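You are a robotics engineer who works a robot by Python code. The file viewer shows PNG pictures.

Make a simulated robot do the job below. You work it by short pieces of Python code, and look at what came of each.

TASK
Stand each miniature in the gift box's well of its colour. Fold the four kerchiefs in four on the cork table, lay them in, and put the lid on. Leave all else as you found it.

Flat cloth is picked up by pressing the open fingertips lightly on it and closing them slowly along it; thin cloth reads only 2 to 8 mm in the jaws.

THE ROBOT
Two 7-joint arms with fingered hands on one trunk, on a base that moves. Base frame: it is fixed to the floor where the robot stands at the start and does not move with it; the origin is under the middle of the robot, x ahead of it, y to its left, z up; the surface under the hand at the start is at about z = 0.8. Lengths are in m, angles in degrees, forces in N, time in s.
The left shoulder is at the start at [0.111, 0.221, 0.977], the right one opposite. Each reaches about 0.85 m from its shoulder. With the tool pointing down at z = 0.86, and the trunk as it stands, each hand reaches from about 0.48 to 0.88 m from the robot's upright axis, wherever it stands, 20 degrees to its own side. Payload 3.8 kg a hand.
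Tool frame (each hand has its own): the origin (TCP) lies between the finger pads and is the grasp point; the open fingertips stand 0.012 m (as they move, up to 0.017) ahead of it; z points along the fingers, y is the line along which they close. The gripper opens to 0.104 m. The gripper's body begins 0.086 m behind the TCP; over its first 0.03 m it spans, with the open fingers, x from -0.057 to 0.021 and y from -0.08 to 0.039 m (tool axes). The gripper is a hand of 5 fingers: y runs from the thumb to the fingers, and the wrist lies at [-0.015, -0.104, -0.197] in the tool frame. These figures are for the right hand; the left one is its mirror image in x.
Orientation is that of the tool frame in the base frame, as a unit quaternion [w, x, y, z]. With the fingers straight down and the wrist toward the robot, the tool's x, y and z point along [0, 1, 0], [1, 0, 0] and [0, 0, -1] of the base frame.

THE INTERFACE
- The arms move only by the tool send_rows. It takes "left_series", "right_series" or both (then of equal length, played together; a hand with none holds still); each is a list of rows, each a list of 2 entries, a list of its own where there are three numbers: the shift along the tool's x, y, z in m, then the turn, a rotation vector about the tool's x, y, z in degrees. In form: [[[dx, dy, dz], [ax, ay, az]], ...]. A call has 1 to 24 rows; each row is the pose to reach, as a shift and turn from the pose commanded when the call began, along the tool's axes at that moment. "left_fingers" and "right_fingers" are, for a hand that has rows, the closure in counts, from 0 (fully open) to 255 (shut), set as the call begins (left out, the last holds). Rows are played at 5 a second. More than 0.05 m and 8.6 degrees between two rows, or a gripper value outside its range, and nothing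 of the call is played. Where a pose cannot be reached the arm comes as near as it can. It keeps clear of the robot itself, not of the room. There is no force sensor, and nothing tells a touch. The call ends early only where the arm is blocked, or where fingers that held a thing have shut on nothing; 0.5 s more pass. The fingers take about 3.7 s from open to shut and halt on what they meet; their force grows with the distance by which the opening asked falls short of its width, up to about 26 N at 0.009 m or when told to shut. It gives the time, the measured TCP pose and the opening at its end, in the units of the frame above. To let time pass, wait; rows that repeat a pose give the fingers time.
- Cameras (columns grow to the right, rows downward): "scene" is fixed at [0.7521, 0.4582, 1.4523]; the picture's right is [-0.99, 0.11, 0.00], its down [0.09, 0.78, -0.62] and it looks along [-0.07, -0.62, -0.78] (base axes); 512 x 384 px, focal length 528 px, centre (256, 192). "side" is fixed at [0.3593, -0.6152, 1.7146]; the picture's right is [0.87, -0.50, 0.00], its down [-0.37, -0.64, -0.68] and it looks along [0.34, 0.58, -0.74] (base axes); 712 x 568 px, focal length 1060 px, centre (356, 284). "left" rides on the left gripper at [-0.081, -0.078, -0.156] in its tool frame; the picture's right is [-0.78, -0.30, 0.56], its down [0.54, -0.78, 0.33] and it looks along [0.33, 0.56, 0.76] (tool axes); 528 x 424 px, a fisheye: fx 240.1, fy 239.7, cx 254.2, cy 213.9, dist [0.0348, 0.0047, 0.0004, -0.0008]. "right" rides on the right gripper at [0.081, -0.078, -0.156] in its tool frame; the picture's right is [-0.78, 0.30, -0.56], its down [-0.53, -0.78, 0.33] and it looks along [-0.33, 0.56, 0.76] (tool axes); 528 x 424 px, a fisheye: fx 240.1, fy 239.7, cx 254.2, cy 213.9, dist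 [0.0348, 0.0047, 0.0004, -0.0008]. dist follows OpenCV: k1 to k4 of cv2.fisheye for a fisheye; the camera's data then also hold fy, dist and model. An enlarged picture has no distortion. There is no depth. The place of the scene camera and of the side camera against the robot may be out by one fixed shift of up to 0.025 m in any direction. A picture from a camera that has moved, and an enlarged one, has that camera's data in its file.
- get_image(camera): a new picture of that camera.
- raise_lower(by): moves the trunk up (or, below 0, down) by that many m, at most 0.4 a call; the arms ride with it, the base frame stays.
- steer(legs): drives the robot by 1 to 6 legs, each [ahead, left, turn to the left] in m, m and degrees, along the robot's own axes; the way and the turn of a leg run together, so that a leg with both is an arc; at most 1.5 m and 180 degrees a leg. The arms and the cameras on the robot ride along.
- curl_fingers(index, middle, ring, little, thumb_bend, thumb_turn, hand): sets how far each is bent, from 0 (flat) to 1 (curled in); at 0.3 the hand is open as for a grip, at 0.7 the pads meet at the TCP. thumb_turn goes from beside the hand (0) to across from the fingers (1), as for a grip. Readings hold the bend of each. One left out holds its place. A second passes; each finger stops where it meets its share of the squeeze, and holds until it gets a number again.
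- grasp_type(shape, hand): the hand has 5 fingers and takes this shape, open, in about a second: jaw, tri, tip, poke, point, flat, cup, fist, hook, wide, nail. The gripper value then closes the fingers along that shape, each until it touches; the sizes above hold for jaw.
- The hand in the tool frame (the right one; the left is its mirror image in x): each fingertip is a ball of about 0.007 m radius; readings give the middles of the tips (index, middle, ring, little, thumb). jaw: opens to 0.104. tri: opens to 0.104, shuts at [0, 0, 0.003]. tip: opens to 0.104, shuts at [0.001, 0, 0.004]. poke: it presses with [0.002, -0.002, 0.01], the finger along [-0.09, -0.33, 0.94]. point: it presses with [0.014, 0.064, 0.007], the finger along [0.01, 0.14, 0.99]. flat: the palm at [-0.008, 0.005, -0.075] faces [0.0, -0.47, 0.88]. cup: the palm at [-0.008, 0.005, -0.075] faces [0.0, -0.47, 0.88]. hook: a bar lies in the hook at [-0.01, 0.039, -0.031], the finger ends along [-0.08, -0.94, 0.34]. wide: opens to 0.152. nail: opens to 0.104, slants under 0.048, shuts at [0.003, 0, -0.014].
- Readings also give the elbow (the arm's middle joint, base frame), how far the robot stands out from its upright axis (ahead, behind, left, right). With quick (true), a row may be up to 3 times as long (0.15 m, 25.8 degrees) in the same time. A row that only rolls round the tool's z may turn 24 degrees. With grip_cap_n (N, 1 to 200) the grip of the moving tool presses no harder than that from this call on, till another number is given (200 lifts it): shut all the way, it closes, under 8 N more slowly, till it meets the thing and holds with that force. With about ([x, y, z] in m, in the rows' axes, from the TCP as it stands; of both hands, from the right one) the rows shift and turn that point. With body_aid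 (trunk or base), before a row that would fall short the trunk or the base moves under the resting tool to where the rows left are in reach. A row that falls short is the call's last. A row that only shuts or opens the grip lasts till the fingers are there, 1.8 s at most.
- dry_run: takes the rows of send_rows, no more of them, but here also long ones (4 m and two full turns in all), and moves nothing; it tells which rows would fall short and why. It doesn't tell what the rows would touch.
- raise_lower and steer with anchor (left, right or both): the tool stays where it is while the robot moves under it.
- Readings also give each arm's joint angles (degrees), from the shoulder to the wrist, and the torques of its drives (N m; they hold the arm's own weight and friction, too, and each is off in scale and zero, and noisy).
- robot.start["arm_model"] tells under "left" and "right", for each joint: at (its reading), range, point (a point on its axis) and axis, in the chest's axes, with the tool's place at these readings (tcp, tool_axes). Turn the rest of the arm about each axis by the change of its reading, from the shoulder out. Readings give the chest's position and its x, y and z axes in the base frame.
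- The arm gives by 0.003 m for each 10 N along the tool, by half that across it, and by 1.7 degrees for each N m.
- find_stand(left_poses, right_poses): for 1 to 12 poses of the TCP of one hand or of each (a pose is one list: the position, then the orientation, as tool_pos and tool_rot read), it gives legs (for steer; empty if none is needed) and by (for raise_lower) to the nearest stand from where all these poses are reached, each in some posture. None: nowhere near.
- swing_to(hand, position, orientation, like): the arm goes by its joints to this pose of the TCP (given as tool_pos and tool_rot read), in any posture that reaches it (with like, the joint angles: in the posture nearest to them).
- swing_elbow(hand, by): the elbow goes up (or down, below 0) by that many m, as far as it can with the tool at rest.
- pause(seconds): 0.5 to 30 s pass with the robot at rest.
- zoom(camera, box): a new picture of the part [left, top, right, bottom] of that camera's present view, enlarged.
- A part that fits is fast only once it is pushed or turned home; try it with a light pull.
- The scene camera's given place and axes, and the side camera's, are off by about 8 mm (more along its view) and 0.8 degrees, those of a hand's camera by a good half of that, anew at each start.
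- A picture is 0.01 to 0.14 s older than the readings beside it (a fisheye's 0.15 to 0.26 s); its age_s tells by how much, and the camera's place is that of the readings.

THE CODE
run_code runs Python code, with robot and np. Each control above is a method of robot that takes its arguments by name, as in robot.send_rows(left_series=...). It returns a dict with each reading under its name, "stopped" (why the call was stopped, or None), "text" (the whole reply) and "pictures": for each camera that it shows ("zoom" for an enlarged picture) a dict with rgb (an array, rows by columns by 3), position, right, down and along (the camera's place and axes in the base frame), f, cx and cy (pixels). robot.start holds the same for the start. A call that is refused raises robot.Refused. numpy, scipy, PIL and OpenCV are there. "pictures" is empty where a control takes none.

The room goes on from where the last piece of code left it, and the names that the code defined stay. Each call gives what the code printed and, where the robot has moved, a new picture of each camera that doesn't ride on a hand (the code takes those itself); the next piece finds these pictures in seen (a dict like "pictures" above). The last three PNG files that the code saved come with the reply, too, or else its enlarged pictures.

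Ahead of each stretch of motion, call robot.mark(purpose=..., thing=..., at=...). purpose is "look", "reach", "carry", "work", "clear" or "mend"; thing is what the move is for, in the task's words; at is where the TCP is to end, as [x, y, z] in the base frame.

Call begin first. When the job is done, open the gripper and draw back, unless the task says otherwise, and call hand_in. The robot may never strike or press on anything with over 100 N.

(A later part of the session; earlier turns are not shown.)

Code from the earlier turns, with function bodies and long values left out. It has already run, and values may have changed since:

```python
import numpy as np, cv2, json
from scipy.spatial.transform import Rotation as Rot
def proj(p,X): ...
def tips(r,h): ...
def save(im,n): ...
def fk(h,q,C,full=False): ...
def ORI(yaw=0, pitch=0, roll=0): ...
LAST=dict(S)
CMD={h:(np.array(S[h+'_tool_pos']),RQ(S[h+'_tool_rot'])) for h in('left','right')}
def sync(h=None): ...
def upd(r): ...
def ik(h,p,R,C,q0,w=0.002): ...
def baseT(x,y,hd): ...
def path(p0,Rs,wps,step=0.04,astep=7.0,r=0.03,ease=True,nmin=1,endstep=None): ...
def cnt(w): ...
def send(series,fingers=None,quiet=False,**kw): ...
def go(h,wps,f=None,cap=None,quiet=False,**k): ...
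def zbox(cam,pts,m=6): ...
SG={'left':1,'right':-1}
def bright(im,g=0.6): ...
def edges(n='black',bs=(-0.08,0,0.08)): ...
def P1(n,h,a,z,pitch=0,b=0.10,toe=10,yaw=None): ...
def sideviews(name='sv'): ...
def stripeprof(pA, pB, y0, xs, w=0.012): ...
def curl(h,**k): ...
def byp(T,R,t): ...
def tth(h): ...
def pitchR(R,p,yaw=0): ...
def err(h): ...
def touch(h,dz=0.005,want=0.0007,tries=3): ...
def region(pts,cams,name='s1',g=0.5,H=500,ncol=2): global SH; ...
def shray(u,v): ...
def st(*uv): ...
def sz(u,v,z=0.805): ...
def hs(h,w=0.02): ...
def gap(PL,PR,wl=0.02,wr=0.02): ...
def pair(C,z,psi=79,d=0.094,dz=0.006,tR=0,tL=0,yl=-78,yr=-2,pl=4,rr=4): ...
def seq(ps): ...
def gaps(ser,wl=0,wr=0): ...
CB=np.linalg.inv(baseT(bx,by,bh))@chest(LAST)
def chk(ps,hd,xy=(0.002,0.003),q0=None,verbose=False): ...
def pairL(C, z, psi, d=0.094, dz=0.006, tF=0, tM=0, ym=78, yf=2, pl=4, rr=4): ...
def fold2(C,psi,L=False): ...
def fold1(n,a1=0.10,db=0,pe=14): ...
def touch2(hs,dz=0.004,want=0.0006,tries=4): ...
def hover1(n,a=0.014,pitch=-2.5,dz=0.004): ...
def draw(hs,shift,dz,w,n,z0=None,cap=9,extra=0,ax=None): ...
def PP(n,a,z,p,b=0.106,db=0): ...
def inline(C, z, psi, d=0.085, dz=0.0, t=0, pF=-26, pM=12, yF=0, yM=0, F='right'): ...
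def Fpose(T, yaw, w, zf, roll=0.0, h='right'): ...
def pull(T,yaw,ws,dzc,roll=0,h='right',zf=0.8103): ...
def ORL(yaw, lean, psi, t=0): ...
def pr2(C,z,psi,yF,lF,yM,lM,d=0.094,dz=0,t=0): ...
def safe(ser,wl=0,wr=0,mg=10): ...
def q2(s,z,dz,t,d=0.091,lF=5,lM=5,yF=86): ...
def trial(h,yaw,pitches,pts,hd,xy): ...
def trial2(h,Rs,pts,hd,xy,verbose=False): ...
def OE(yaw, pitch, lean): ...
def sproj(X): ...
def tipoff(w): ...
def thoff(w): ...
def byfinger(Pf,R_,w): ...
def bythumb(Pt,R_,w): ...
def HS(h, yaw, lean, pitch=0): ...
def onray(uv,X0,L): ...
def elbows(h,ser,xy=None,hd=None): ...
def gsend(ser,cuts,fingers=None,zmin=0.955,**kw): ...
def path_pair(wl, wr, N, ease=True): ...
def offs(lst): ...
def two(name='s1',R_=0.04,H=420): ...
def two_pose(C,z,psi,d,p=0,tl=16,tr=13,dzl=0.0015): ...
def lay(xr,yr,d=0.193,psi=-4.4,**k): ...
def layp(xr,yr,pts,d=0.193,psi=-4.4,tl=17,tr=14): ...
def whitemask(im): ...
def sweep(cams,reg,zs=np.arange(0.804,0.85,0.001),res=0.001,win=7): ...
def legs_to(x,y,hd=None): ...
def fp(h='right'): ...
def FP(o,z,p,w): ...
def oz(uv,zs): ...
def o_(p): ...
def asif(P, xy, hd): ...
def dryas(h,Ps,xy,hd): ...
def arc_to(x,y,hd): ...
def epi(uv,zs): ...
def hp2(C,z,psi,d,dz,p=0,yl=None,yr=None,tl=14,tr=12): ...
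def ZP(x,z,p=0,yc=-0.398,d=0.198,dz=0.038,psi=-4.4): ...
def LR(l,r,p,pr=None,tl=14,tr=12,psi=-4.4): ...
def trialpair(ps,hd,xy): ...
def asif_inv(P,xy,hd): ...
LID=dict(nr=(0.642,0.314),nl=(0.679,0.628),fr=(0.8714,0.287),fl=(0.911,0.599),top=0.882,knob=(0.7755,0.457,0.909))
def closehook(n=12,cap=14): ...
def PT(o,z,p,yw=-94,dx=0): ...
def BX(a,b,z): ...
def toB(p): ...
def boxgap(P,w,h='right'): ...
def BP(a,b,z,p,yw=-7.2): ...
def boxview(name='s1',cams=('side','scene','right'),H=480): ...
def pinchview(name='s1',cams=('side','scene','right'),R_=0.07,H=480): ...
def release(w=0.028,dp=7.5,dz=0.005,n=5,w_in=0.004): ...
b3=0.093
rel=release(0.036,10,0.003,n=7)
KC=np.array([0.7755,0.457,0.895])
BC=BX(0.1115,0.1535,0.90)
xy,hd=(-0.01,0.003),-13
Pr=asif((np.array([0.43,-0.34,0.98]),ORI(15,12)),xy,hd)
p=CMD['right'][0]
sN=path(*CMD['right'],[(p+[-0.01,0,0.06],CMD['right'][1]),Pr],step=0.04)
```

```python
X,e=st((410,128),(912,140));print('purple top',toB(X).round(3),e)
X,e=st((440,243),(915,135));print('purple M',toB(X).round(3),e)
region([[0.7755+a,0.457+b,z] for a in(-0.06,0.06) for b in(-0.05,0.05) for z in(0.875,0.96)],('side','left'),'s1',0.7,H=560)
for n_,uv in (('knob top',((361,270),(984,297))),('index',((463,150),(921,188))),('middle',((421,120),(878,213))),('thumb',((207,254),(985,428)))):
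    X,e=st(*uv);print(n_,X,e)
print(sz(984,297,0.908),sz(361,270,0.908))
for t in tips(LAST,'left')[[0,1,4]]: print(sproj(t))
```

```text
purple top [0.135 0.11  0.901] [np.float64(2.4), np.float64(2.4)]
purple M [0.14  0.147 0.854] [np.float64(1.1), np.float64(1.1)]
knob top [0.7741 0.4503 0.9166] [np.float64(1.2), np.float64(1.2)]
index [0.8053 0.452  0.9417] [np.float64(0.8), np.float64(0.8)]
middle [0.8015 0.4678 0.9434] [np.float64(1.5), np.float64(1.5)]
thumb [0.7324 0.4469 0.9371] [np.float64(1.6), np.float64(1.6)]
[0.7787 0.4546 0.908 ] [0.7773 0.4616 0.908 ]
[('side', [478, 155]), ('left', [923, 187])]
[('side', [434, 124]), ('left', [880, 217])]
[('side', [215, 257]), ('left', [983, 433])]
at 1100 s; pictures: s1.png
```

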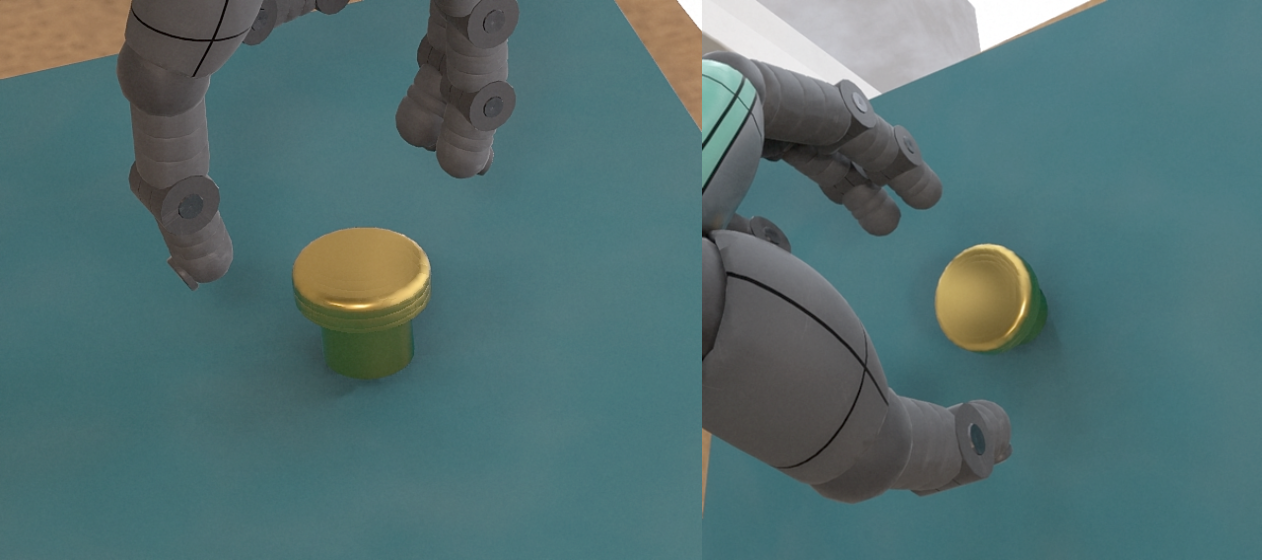

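```python
KG=(np.array([0.7772,0.4535,0.8975]),ORI(12,0.6))
r=go('left',[(KG[0]+[-0.001,0,0.025],KG[1]),KG],step=0.015,f=cnt(0.05))
print(tips(LAST,'left')[[0,1,4]].round(4))
region([[0.7765+a,0.455+b,z] for a in(-0.045,0.045) for b in(-0.035,0.035) for z in(0.88,0.925)],('side','left','right'),'s1',0.7,H=520)
```

```text
t=1101.0 stopped=None
 left: pos [0.7763, 0.4548, 0.8979] err_mm [-0.9  1.3  0.4] rot_err [0.1 0.1 0. ] open 0.0495 q [129.2, 61.3, -98.3, 44.5, 85.5, -64.6, 7.9] left joints allow a turn about the tool's z of: [20.0, -60.0]
[[0.8093 0.4525 0.8935]
 [0.8058 0.4708 0.8939]
 [0.7445 0.4477 0.8944]]
right -5 is not a number from 0 to 424
at 1101 s; pictures: scene, side, s1.png
```

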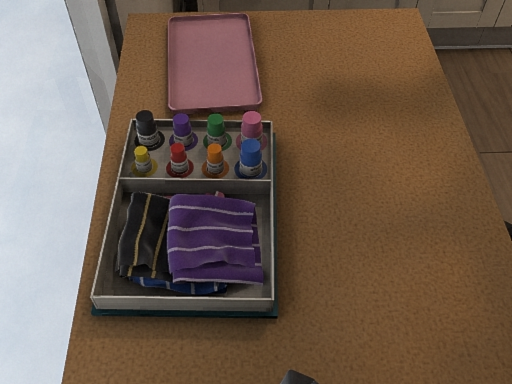

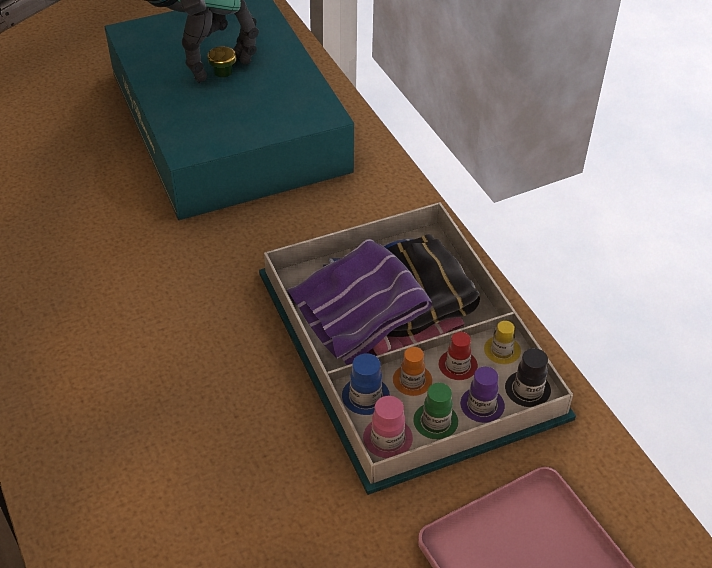

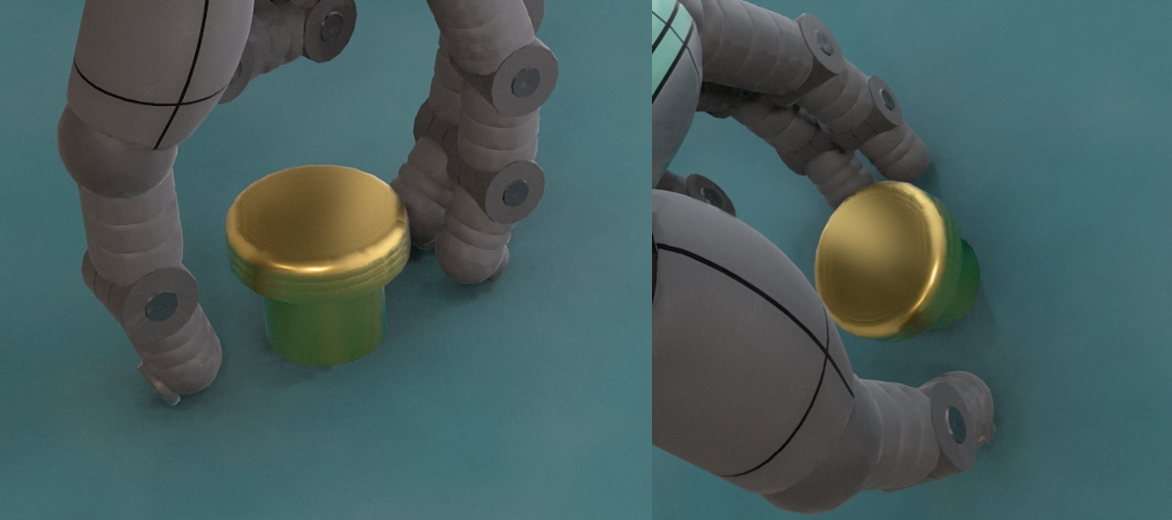

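```python
from scipy.ndimage import map_coordinates, gaussian_filter
from scipy.optimize import least_squares
def rays(p,uv):
    uv=np.atleast_2d(uv);w=np.array(p['along'])+np.outer((uv[:,0]-p['cx'])/p['f'],p['right'])+np.outer((uv[:,1]-p['cy'])/p['f'],p['down'])
    return w/np.linalg.norm(w,axis=1)[:,None]
def edgepts(p,A,B,t0=0.06,t1=0.94,n=30,mm=4.0,thr=1.0):
    im=gaussian_filter(p['rgb'].astype(float),(1,1,0));H,W=im.shape[:2]
    T=np.linspace(t0,t1,n);X=np.array(A)+np.outer(T,np.array(B)-A);uv=proj(p,X);d=uv[-1]-uv[0];d/=np.linalg.norm(d);nn=np.array([-d[1],d[0]]);o=[]
    for x,u in zip(X,uv):
        R_=mm*1e-3*p['f']/np.linalg.norm(x-p['position']);s=np.arange(-R_,R_+0.01,0.25)
        P=u+s[:,None,None]*nn+np.arange(-3,4)[None,:,None]*d
        if P[...,0].min()<1 or P[...,1].min()<1 or P[...,0].max()>W-2 or P[...,1].max()>H-2: continue
        v=np.stack([map_coordinates(im[...,c],[P[...,1],P[...,0]],order=1).mean(1) for c in range(3)],1)
        g=np.linalg.norm(np.gradient(v,0.25,axis=0),axis=1);k=g.argmax()
        if g[k]>thr and 2<k<len(s)-3:
            sl_=slice(max(0,k-4),k+5);wg=np.maximum(g[sl_]-0.6*g[k],0);o.append(u+nn*(s[sl_]@wg/wg.sum()))
    return np.array(o).reshape(-1,2)
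def linres(p,uv,A,B):
    d=rays(p,uv);e=np.array(B)-A;nrm=np.cross(d,e);nrm/=np.linalg.norm(nrm,axis=1)[:,None]
    return nrm@(np.array(A)-p['position'])*1000
def cub(x,dims):
    # x: top centre, rotvec(deg) ; corners named n/f + l/r + t/b
    R_=Rot.from_rotvec(np.radians(x[3:6]))*Rot.from_euler('z',-7.2,degrees=True)
    return {a+b+c:np.array(x[:3])+R_.apply([sa*dims[0]/2,sb*dims[1]/2,-dims[2]*sc]) for a,sa in(('n',-1),('f',1)) for b,sb in(('l',1),('r',-1)) for c,sc in(('t',0),('b',1))}
def overlay(p,obs,K,edges,name=None):
    im=bright(p['rgb'],0.7).copy()
    for (a,b),uv in zip(edges,obs):
        q=proj(p,np.array([K[a],K[b]]));cv2.line(im,tuple(np.round(q[0]*16).astype(int).tolist()),tuple(np.round(q[1]*16).astype(int).tolist()),(255,255,0),1,cv2.LINE_AA,4)
        for u in uv: cv2.circle(im,(int(round(u[0])),int(round(u[1]))),1,(255,0,0),-1)
    return im
xl=np.array([0.7759,0.457,0.882,0,0,0.4]);dl=np.array([0.231,0.316,0.078])
K=cub(xl,dl);ps=zbox('side',list(K.values()),4)
ED=[('nlt','nrt'),('nrt','frt'),('frt','flt'),('nlt','flt'),('nlb','nrb'),('nrb','frb'),('nrt','nrb'),('frt','frb'),('nlt','nlb')]
obs=[edgepts(ps,K[a],K[b],mm=5) for a,b in ED]
def f(v):
    K=cub([v[0],v[1],0.804+v[5],0,0,v[2]],v[3:6]);return np.concatenate([linres(ps,o,K[a],K[b]) for (a,b),o in zip(ED,obs) if len(o)])
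s=least_squares(f,[0.7759,0.457,0.4,0.231,0.316,0.078],loss='soft_l1',f_scale=0.3,x_scale=[1e-3,1e-3,0.3,1e-3,1e-3,1e-3]);print(s.x.round(4),np.median(abs(s.fun)),[len(o) for o in obs])
v=s.x;K=cub([v[0],v[1],0.804+v[5],0,0,v[2]],v[3:6]);save(cv2.resize(overlay(ps,obs,K,ED),None,fx=1.6,fy=1.6),'a')
```

```text
[0.7757 0.4585 0.1722 0.2331 0.3214 0.0802] 0.15963413709718854 [28, 30, 29, 6, 29, 30, 27, 30, 30]
at 1101 s; pictures: a.png
```

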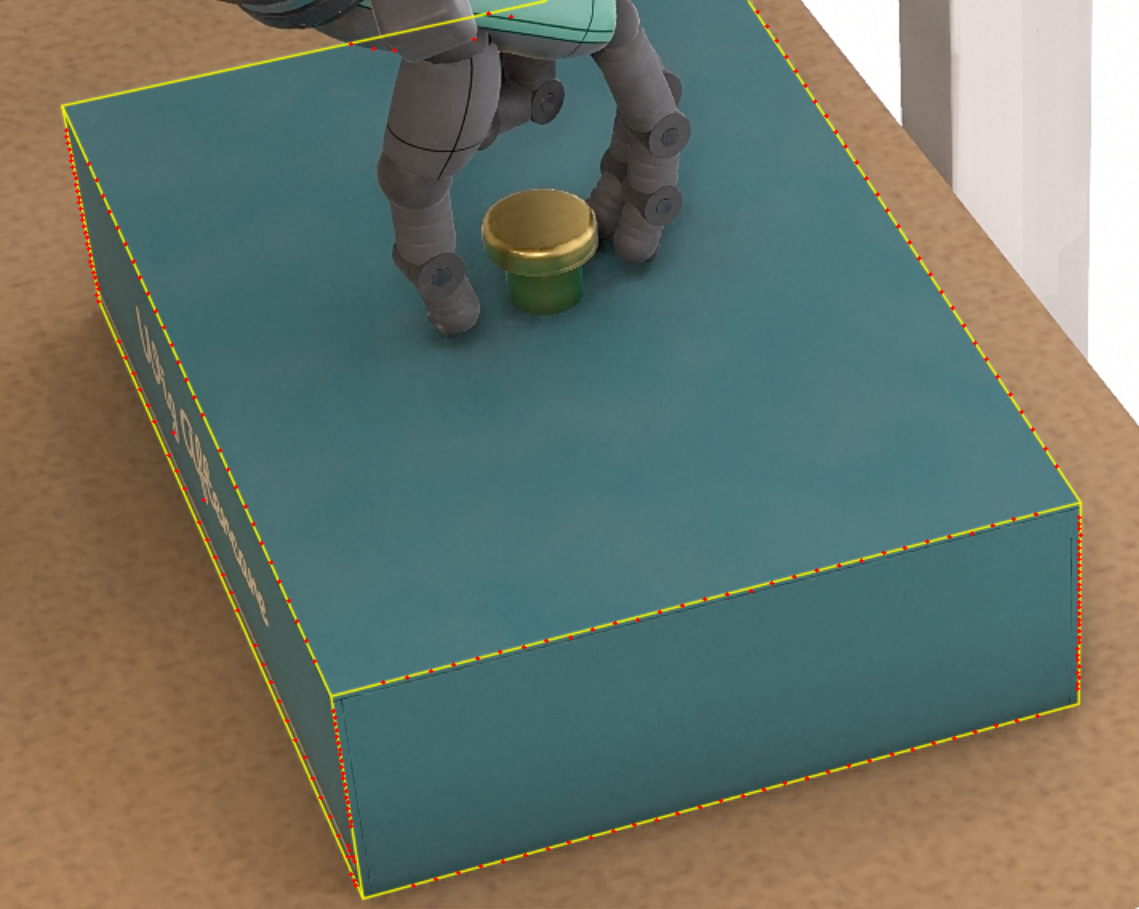

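```python
xb=np.r_[BX(0.1117,0.1538,0.843),0,0,0];db=np.array([0.222,0.307,0.032])
Kb=cub(xb,db);Kp=cub(np.r_[xb[:2],0.811,0,0,0],[0.234,0.319,0.007])
pts=list(Kb.values())+list(Kp.values())
PS={c:zbox(c,pts,4) for c in('side','scene')}
EB={'side':[('frt','flt'),('nlt','flt'),('nlb','nrb'),('nrb','frb'),('nlt','nlb'),('frt','frb')],'scene':[('frt','flt'),('nlb','flb'),('nlt','nrt'),('nrt','frt'),('flt','flb'),('nlt','nlb')]}
EP={'side':[('nlb','nrb'),('nrb','frb')],'scene':[('nlb','flb'),('nlt','nrt')]}
v=np.r_[xb[:3],0,db,xb[:2],0.234,0.319]
def mk(v): return cub(np.r_[v[:3],0,0,v[3]],v[4:7]),cub(np.r_[v[7:9],v[2]-v[6],0,0,v[3]],[v[9],v[10],v[2]-v[6]-0.804])
for mm in (2.2,1.3):
    Kb,Kp=mk(v)
    OB={c:[edgepts(PS[c],Kb[a],Kb[b],mm=mm) for a,b in EB[c]] for c in PS};OP={c:[edgepts(PS[c],Kp[a],Kp[b],mm=mm+1) for a,b in EP[c]] for c in PS}
    def f(v):
        Kb,Kp=mk(v);return np.concatenate([linres(PS[c],o,Kb[a],Kb[b]) for c in PS for (a,b),o in zip(EB[c],OB[c]) if len(o)]+[linres(PS[c],o,Kp[a],Kp[b]) for c in PS for (a,b),o in zip(EP[c],OP[c]) if len(o)]+[(v[7:9]-v[:2])*5000])
    s=least_squares(f,v,loss='soft_l1',f_scale=0.25,x_scale=[1e-3]*3+[0.3]+[1e-3]*7);v=s.x;print(v.round(4),np.median(abs(s.fun)).round(3),{c:[len(o) for o in OB[c]+OP[c]] for c in PS})
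Kb,Kp=mk(v);vb=v.copy()
for c,n_ in(('side','a'),('scene','b')):
    p=PS[c];im=overlay(p,OB[c],Kb,EB[c])
    for o in OP[c]:
        for u in o: cv2.circle(im,(int(round(u[0])),int(round(u[1]))),1,(0,255,255),-1)
    save(cv2.resize(im,None,fx=1.8,fy=1.8,interpolation=cv2.INTER_CUBIC),n_)
    print(c,[(a+b,np.median(linres(p,o,Kb[a],Kb[b])).round(2)) for (a,b),o in zip(EB[c],OB[c]) if len(o)],[(a+b,np.median(linres(p,o,Kp[a],Kp[b])).round(2)) for (a,b),o in zip(EP[c],OP[c]) if len(o)])
```

```text
[ 0.7824  0.0097  0.8413 -0.0085  0.2215  0.3108  0.0273  0.7824  0.0094  0.2331  0.3199] 0.255 {'side': [30, 30, 30, 30, 23, 30, 30, 30], 'scene': [29, 30, 30, 19, 30, 30, 21, 30]}
[0.7826 0.0096 0.84   0.0187 0.2218 0.3101 0.0269 0.7826 0.0094 0.2334 0.3199] 0.134 {'side': [29, 6, 30, 30, 25, 30, 30, 30], 'scene': [29, 12, 28, 2, 30, 30, 30, 30]}
side [('frtflt', np.float64(0.03)), ('nltflt', np.float64(2.04)), ('nlbnrb', np.float64(-0.35)), ('nrbfrb', np.float64(0.03)), ('nltnlb', np.float64(0.03)), ('frtfrb', np.float64(0.01))] [('nlbnrb', np.float64(-0.08)), ('nrbfrb', np.float64(-0.03))]
scene [('frtflt', np.float64(0.23)), ('nlbflb', np.float64(-0.7)), ('nltnrt', np.float64(-0.01)), ('nrtfrt', np.float64(-0.32)), ('fltflb', np.float64(-0.19)), ('nltnlb', np.float64(-0.36))] [('nlbflb', np.float64(-0.03)), ('nltnrt', np.float64(0.24))]
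at 1101 s; pictures: a.png, b.png
```

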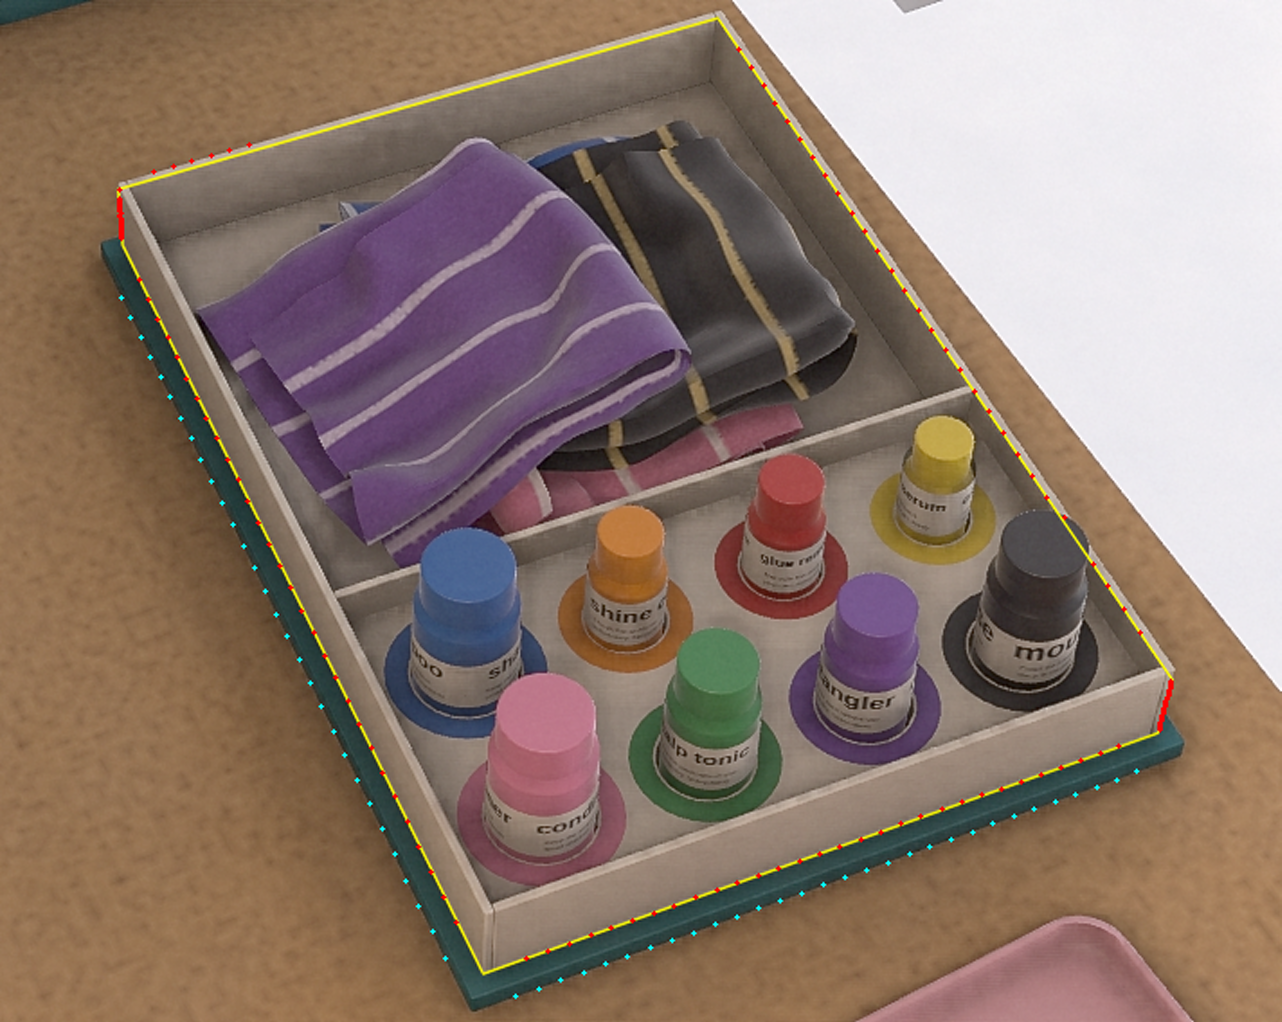

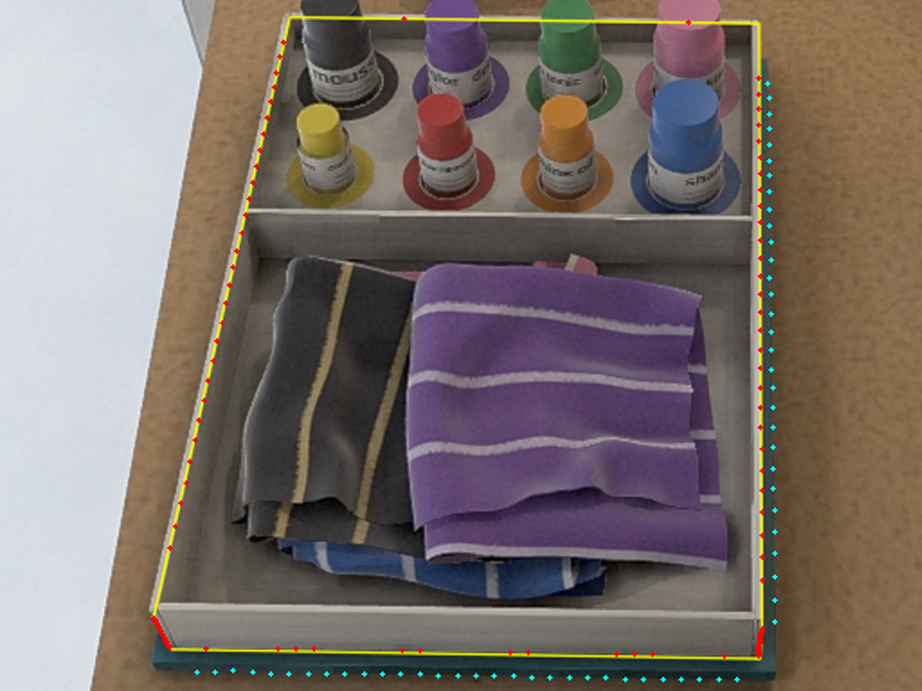

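```python
r=send({'left':[CMD['left']]},{'left':255},grip_cap_n=26)
if LAST['left_opening']>0.04: r=send({'left':[CMD['left']]*2})
print(tips(LAST,'left')[[0,1,4]].round(4),LAST['left_opening'])
region([[0.7765+a,0.455+b,z] for a in(-0.045,0.045) for b in(-0.035,0.035) for z in(0.88,0.925)],('side','left'),'s1',0.7,H=520)
```

```text
t=1103.2 stopped=None
 left: pos [0.7764, 0.4552, 0.8979] err_mm [-0.8  1.7  0.4] rot_err [ 0.1 -0.4  0.1] open 0.016 q [129.2, 61.7, -98.3, 45.2, 85.1, -64.1, 8.4] left joints allow a turn about the tool's z of: [20.0, -60.0]
[[0.7942 0.4483 0.8943]
 [0.7888 0.4658 0.8939]
 [0.7602 0.451  0.8957]] 0.016
at 1103 s; pictures: scene, side, s1.png
```

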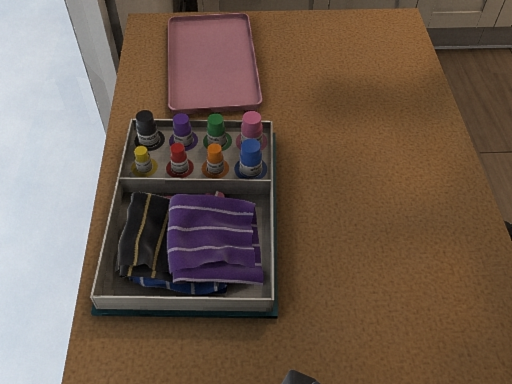

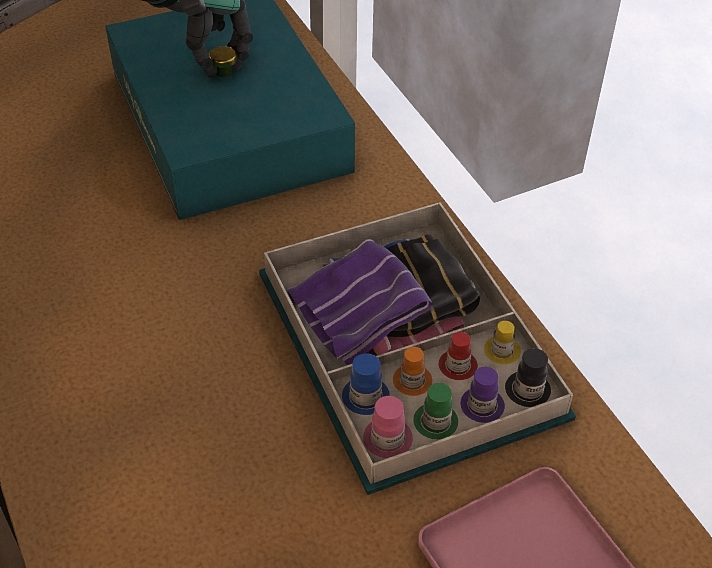

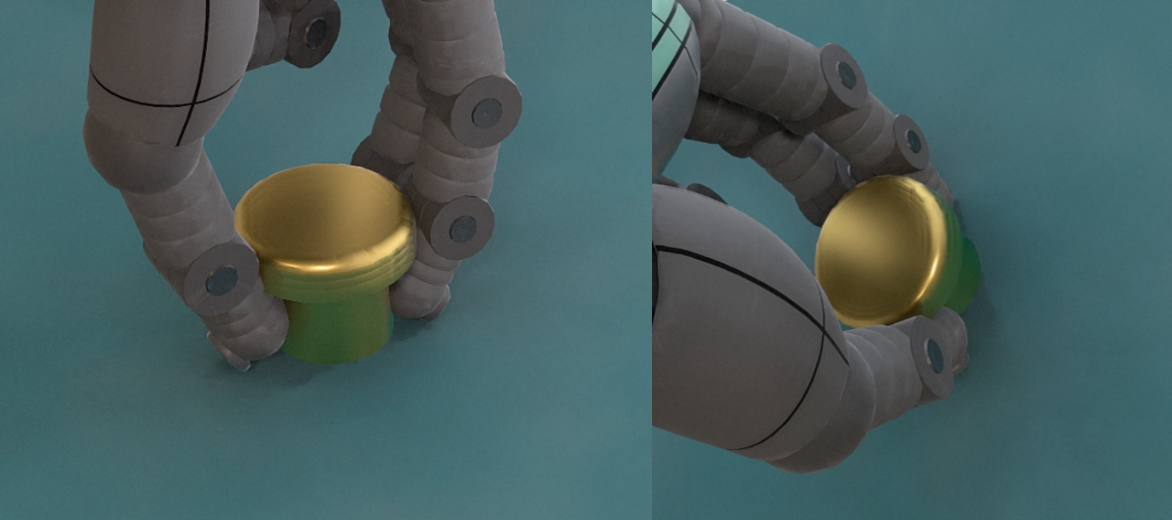

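```python
DL=np.array([0.2333,0.3199,0.0802])
EL={'side':[('nlt','nrt'),('nrt','frt'),('frt','flt'),('nlt','flt'),('nlb','nrb'),('nrb','frb'),('frt','frb'),('nlt','nlb')],
    'scene':[('nlt','flt'),('nlt','nrt'),('nrt','frt'),('frt','flt'),('nlb','flb')],
    'right':[('nlt','nrt'),('nrt','frt'),('nlb','nrb'),('nrb','frb'),('frt','frb'),('nlt','nlb')]}
def fitlid(x0,cams=('side','scene'),mms=(7,3,1.5),show=True):
    x=np.array(x0,float);K=cub(x,DL);P={c:zbox(c,list(K.values()),10) for c in cams}
    for mm in mms:
        K=cub(x,DL);O={c:[edgepts(P[c],K[a],K[b],mm=mm,t0=0.03,t1=0.97,n=40 if a[:2]!=b[:2] else 12) for a,b in EL[c]] for c in P}
        def f(x):
            K=cub(x,DL);return np.concatenate([linres(P[c],o,K[a],K[b]) for c in P for (a,b),o in zip(EL[c],O[c]) if len(o)])
        s=least_squares(f,x,loss='soft_l1',f_scale=0.5,x_scale=[1e-3]*3+[0.3]*3)
        s=least_squares(f,s.x,loss='cauchy',f_scale=0.3,x_scale=[1e-3]*3+[0.3]*3);x=s.x
    K=cub(x,DL);print('lid',x[:3].round(4),x[3:].round(2),'res',np.median(abs(s.fun)).round(2))
    for c in P: print(' ',c,[(a+b,len(o),float(np.median(linres(P[c],o,K[a],K[b])).round(2))) for (a,b),o in zip(EL[c],O[c]) if len(o)])
    if show:
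        ims=[overlay(P[c],O[c],K,EL[c]) for c in P];save(np.hstack([cv2.resize(i,(int(i.shape[1]*700/i.shape[0]),700),interpolation=cv2.INTER_CUBIC) for i in ims]),'a')
    return x
xl0=fitlid([0.777,0.4575,0.8842,0,0,0.17],('side',),show=False)
robot.mark(purpose='carry',thing='lid',at=[0.783,0.006,0.906])
p=CMD['left'][0]
r=go('left',[p+[0,-0.004,0.045]],step=0.011)
xl1=fitlid(xl0+[0,-0.004,0.044,0,0,0],('side',),mms=(12,5,2))
print(tips(LAST,'left')[[0,1,4]].round(4),LAST['left_opening'])
```

```text
lid [0.7778 0.4602 0.8827] [ 0.48 -0.32  0.29] res 0.18
  side [('nltnrt', 39, -0.05), ('nrtfrt', 40, 0.33), ('frtflt', 36, 0.04), ('nltflt', 23, 0.09), ('nlbnrb', 39, 0.2), ('nrbfrb', 40, -0.45), ('frtfrb', 12, -0.05), ('nltnlb', 12, -0.62)]
t=1105.1 stopped=None
 left: pos [0.7762, 0.4508, 0.9421] err_mm [-1.   1.3 -0.4] rot_err [0.1 0.1 0. ] open 0.0156 q [132.8, 57.3, -96.1, 38.7, 84.0, -69.6, 5.3] left joints allow a turn about the tool's z of: [20.0, -50.0]
lid [0.7776 0.4542 0.9285] [0.34 1.44 3.13] res 0.07
  side [('nltnrt', 39, -0.01), ('nrtfrt', 40, -0.08), ('frtflt', 26, -0.19), ('nlbnrb', 9, -0.42), ('nrbfrb', 40, -0.0), ('frtfrb', 12, -0.23), ('nltnlb', 11, 0.1)]
[[0.7959 0.4466 0.9382]
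 [0.7852 0.4636 0.939 ]
 [0.7614 0.4463 0.9406]] 0.0156
at 1105 s; pictures: scene, side, a.png
```

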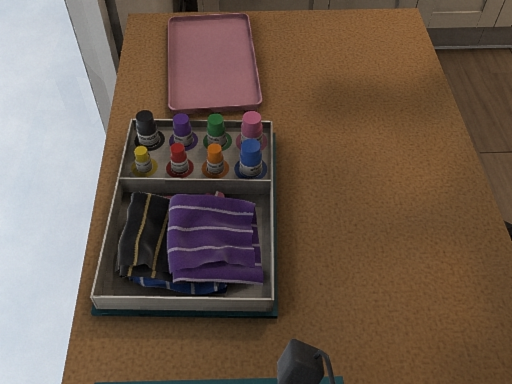

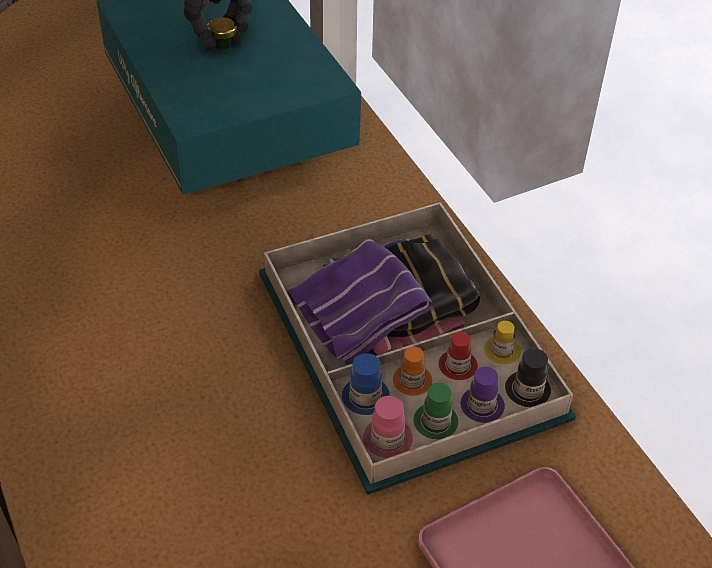

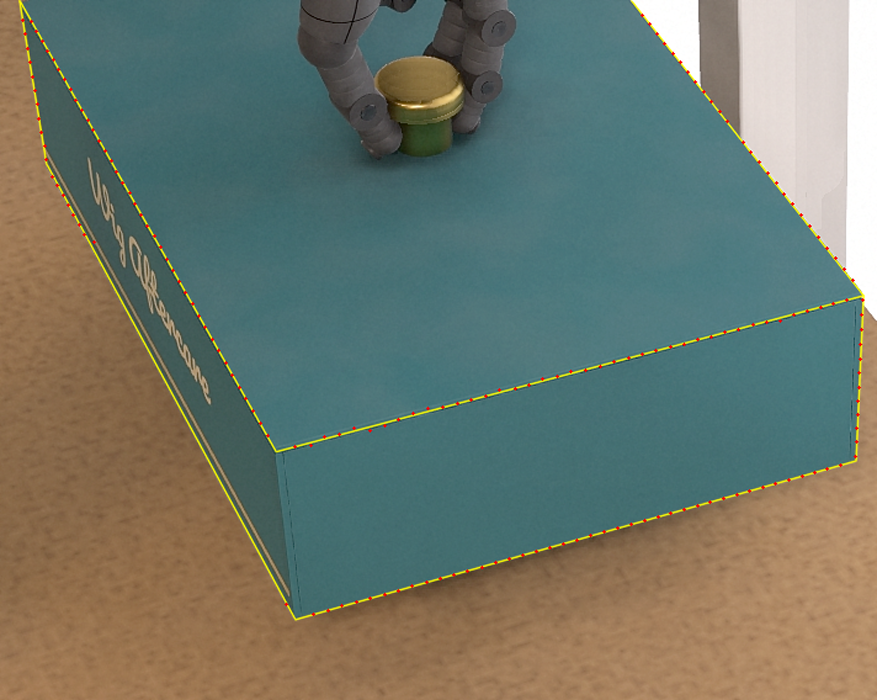

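```python
for i in range(2):
    r=upd(robot.get_image(camera='side'));print(r.get('t'),tips(LAST,'left')[[0,1,4]].round(4).tolist(),LAST['left_opening'])
    xl1=fitlid(xl1,('side',),mms=(4,2),show=False)
print({k:v for k,v in LAST.items() if 'bend' in k or 'finger' in k})
```

```text
None [[0.7959, 0.4466, 0.9382], [0.7852, 0.4636, 0.939], [0.7614, 0.4463, 0.9406]] 0.0156
lid [0.7775 0.454  0.9286] [0.27 1.48 3.13] res 0.09
  side [('nltnrt', 39, 0.01), ('nrtfrt', 40, -0.09), ('frtflt', 26, -0.14), ('nlbnrb', 10, -0.33), ('nrbfrb', 40, 0.01), ('frtfrb', 12, -0.29), ('nltnlb', 11, 0.14)]
None [[0.7959, 0.4466, 0.9382], [0.7852, 0.4636, 0.939], [0.7614, 0.4463, 0.9406]] 0.0156
lid [0.7775 0.454  0.9286] [0.3  1.48 3.14] res 0.09
  side [('nltnrt', 39, 0.0), ('nrtfrt', 40, -0.09), ('frtflt', 26, -0.16), ('nlbnrb', 10, -0.34), ('nrbfrb', 40, 0.01), ('frtfrb', 12, -0.27), ('nltnlb', 11, 0.16)]
{'left_bend': [0.61, 0.67, 1.0, 1.0, 0.63, 1.0], 'left_fingertips': [[-0.0082, 0.0184, 0.004], [0.0106, 0.0114, 0.0032], [0.0249, -0.006, -0.0667], [0.0375, -0.005, -0.071], [-0.0013, -0.0154, 0.0014]], 'right_bend': [0.56, 0.56, 0.95, 0.96, 0.57, 1.0], 'right_fingertips': [[0.009, 0.0252, 0.0035], [-0.0073, 0.0254, 0.0032], [-0.0247, -0.0067, -0.0562], [-0.0366, -0.0085, -0.0625], [0.0006, -0.026, 0.003]]}
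at 1105 s; pictures: 4136_zoom.png, 4139_zoom.png
```

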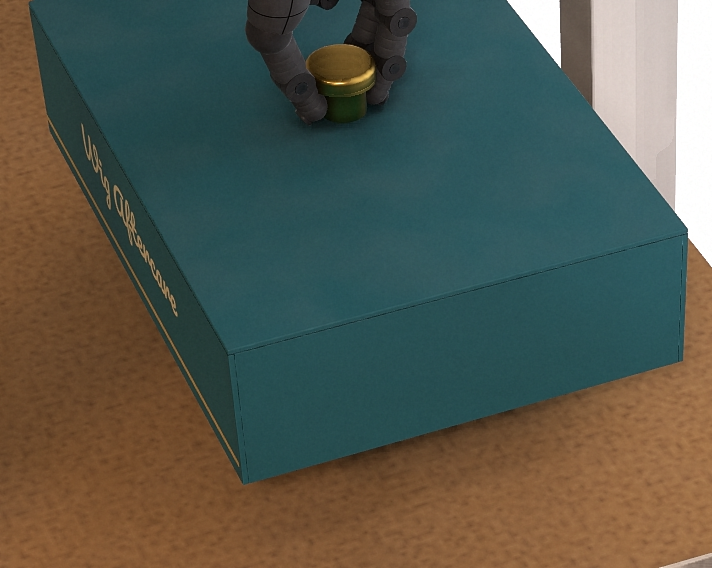

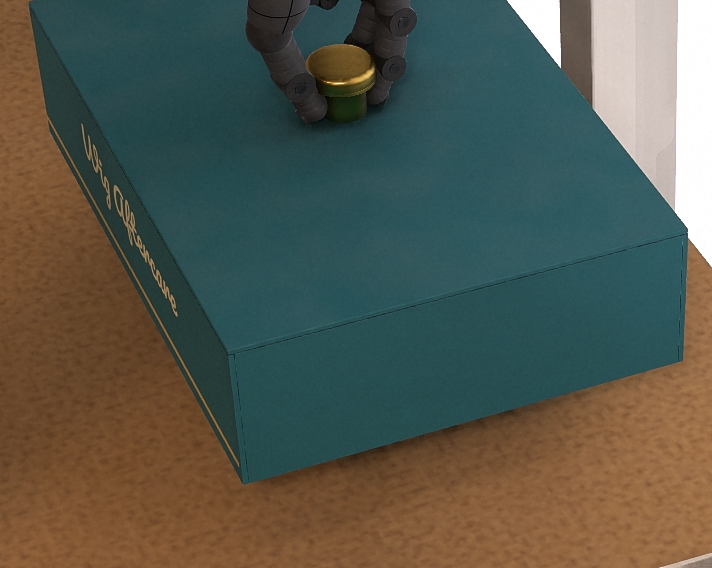

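```python
BT=np.array([0.7826,0.0095])
def lidcmd(x,tgt):
    # command pose that moves the lid from measured x to tgt (6-vector), as a rigid change of the present command
    Rl=Rot.from_rotvec(np.radians(x[3:]));Rt=Rot.from_rotvec(np.radians(tgt[3:]));dR=Rt*Rl.inv()
    p,R_=CMD['left'];return (np.array(tgt[:3])+dR.apply(p-np.array(x[:3])),dR*R_)
T1=lidcmd(xl1,np.r_[0.772,0.39,0.968,0,0.5,1.5]);T2=lidcmd(xl1,np.r_[0.775,0.25,0.982,0,0,0]);T3=lidcmd(xl1,np.r_[BT,0.976,0,0,0])
sP=path(*CMD['left'],[T1,T2,T3],step=0.027,r=0.04)
print(len(sP),T3[0],safe({'left':sP},0.016,0.036),elbows('left',sP)[::3])
if safe({'left':sP},0.016,0.036):
    r=send({'left':sP})
    xl2=fitlid(np.r_[BT,0.976,0,0,0],mms=(14,6,2.5,1.5))
print(np.round(LAST['left_fingertips'],4)[[0,1,4]].tolist(),LAST['left_opening'])
```

```text
gap 314 ['every row is in reach']
19 [0.7817 0.0051 0.9899] True [(np.float64(1.048), -70, 0), (np.float64(1.058), -73, 0), (np.float64(1.066), -75, 0), (np.float64(1.075), -77, 0), (np.float64(1.083), -78, 0), (np.float64(1.088), -78, 0), (np.float64(1.089), -78, 0)]
gap 314 ['every row is in reach']
t=1109.4 stopped=None
 left: pos [0.7819, 0.0062, 0.99] err_mm [0.2 1.1 0.1] rot_err [ 0.1 -0.2 -0.1] open 0.0164 q [135.1, 18.3, -99.0, 46.7, 78.2, -78.7, 49.8] left joints allow a turn about the tool's z of: [60.0, -20.0]
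lid [0.7854 0.0085 0.9776] [-1.18  0.19 -1.87] res 0.21
  side [('nltnrt', 39, 0.19), ('nrtfrt', 40, 0.1), ('frtflt', 40, 0.11), ('nltflt', 26, -0.64), ('nlbnrb', 25, 0.32), ('nrbfrb', 37, -0.01), ('frtfrb', 12, -0.73), ('nltnlb', 11, 0.64)]
  scene [('nltflt', 29, -0.28), ('nltnrt', 40, -0.1), ('nrtfrt', 20, 0.05), ('frtflt', 40, 0.22), ('nlbflb', 35, 0.0)]
[[-0.007, 0.0171, 0.0038], [0.0107, 0.0121, 0.0041], [-0.0002, -0.0158, 0.0024]] 0.0164
at 1109 s; pictures: scene, side, a.png
```

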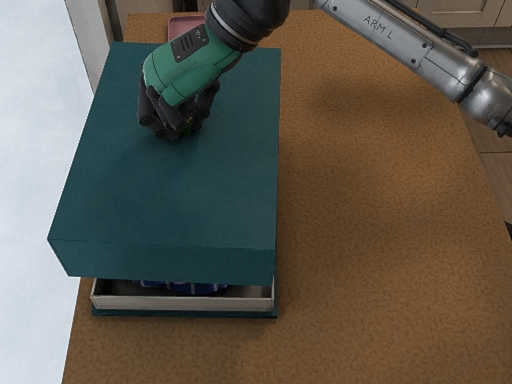

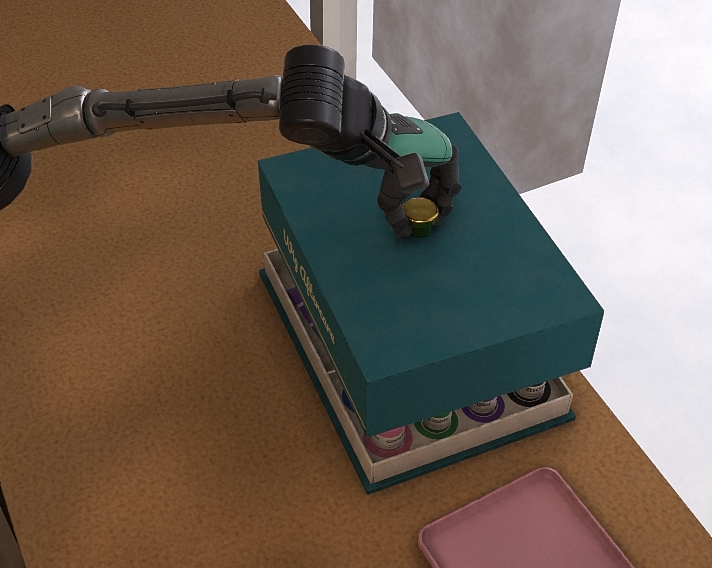

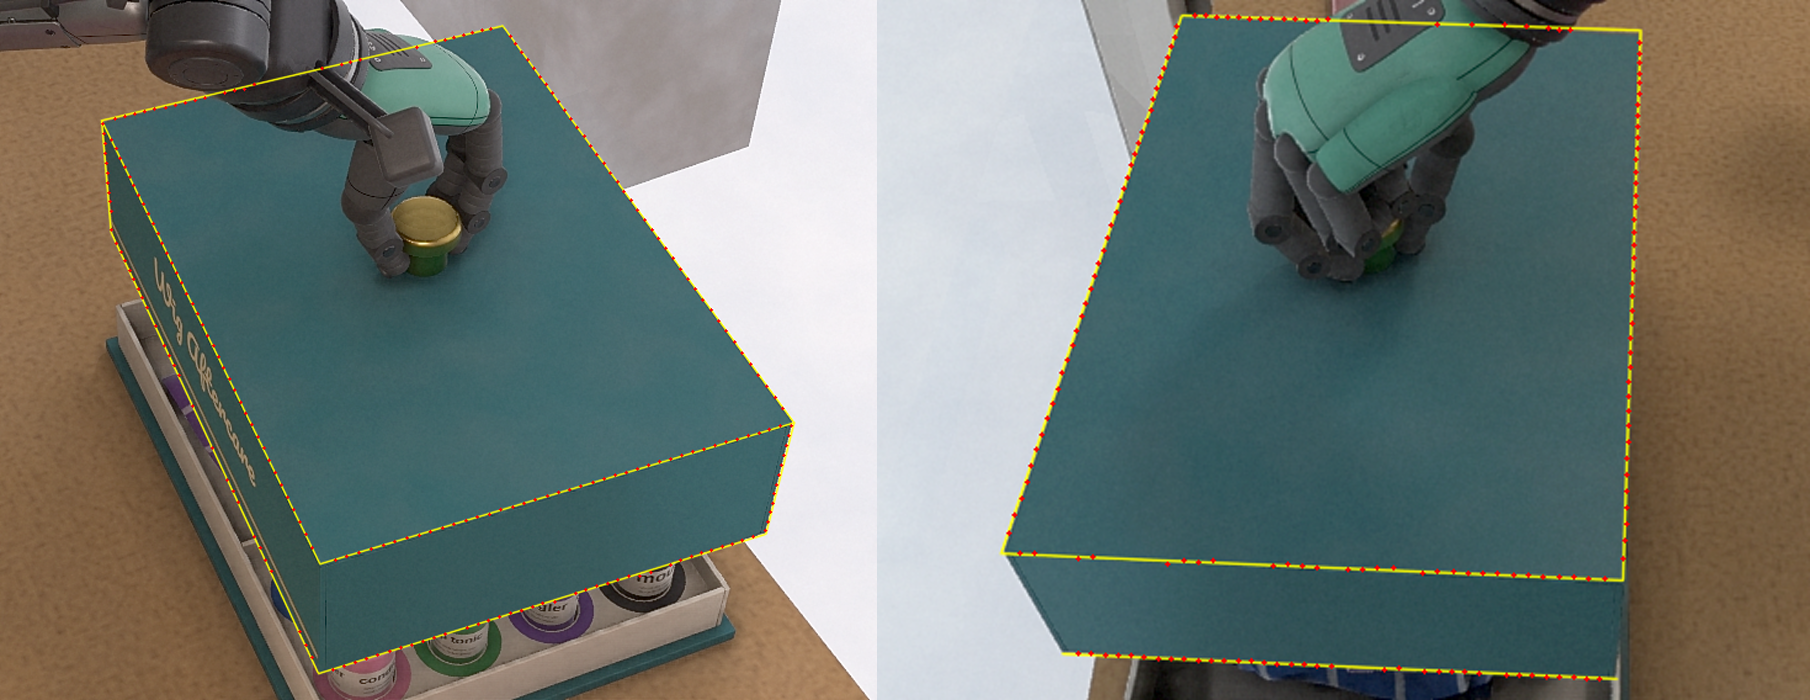

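```python
sQ=path(*CMD['left'],[lidcmd(xl2,np.r_[BT,0.964,0,0,0]),lidcmd(xl2,np.r_[BT,0.9315,0,0,0])],step=0.011,r=0.008)
r=send({'left':sQ})
xl3=fitlid(np.r_[BT,0.9315,0,0,0],mms=(6,2.5,1.5))
print(np.round(LAST['left_fingertips'],4)[[0,1,4]].tolist(),LAST['left_opening'])
def botoff(x):
    K=cub(x,DL);K0=cub(np.r_[BT,x[2],0,0,0],DL);R_=Rot.from_euler('z',7.2,degrees=True)
    print({k:(R_.apply(K[k]-K0[k])[:2]*1000).round(1).tolist()+[round(float(K[k][2]),4)] for k in K if k[2]=='b'})
botoff(xl3)
```

```text
t=1111.3 stopped=None
 left: pos [0.7788, 0.0072, 0.9438] err_mm [-0.2  1.5  0.1] rot_err [-0.1 -0.1 -0.2] open 0.0156 q [132.7, 21.7, -102.1, 55.2, 75.7, -76.7, 57.4] left joints allow a turn about the tool's z of: [70.0, -30.0]
lid [0.7822 0.0092 0.93  ] [-1.55 -0.04 -4.04] res 0.2
  side [('nltnrt', 39, 0.1), ('nrtfrt', 40, 0.03), ('frtflt', 40, 0.18), ('nltflt', 27, -0.02), ('nlbnrb', 22, 0.05), ('nrbfrb', 36, 0.05), ('frtfrb', 12, -0.56), ('nltnlb', 12, 0.28)]
  scene [('nltflt', 19, -0.57), ('nltnrt', 13, 0.27), ('nrtfrt', 6, -0.16), ('frtflt', 12, -0.16), ('nlbflb', 21, -0.19)]
[[-0.0073, 0.0156, 0.0043], [0.0065, 0.0131, 0.0046], [0.0016, -0.0167, 0.0016]] 0.0156
{'nlb': [11.4, 5.2, 0.8451], 'nrb': [-11.1, 6.1, 0.8535], 'flb': [10.9, -11.2, 0.8462], 'frb': [-11.7, -10.3, 0.8547]}
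at 1111 s; pictures: scene, side, a.png
```

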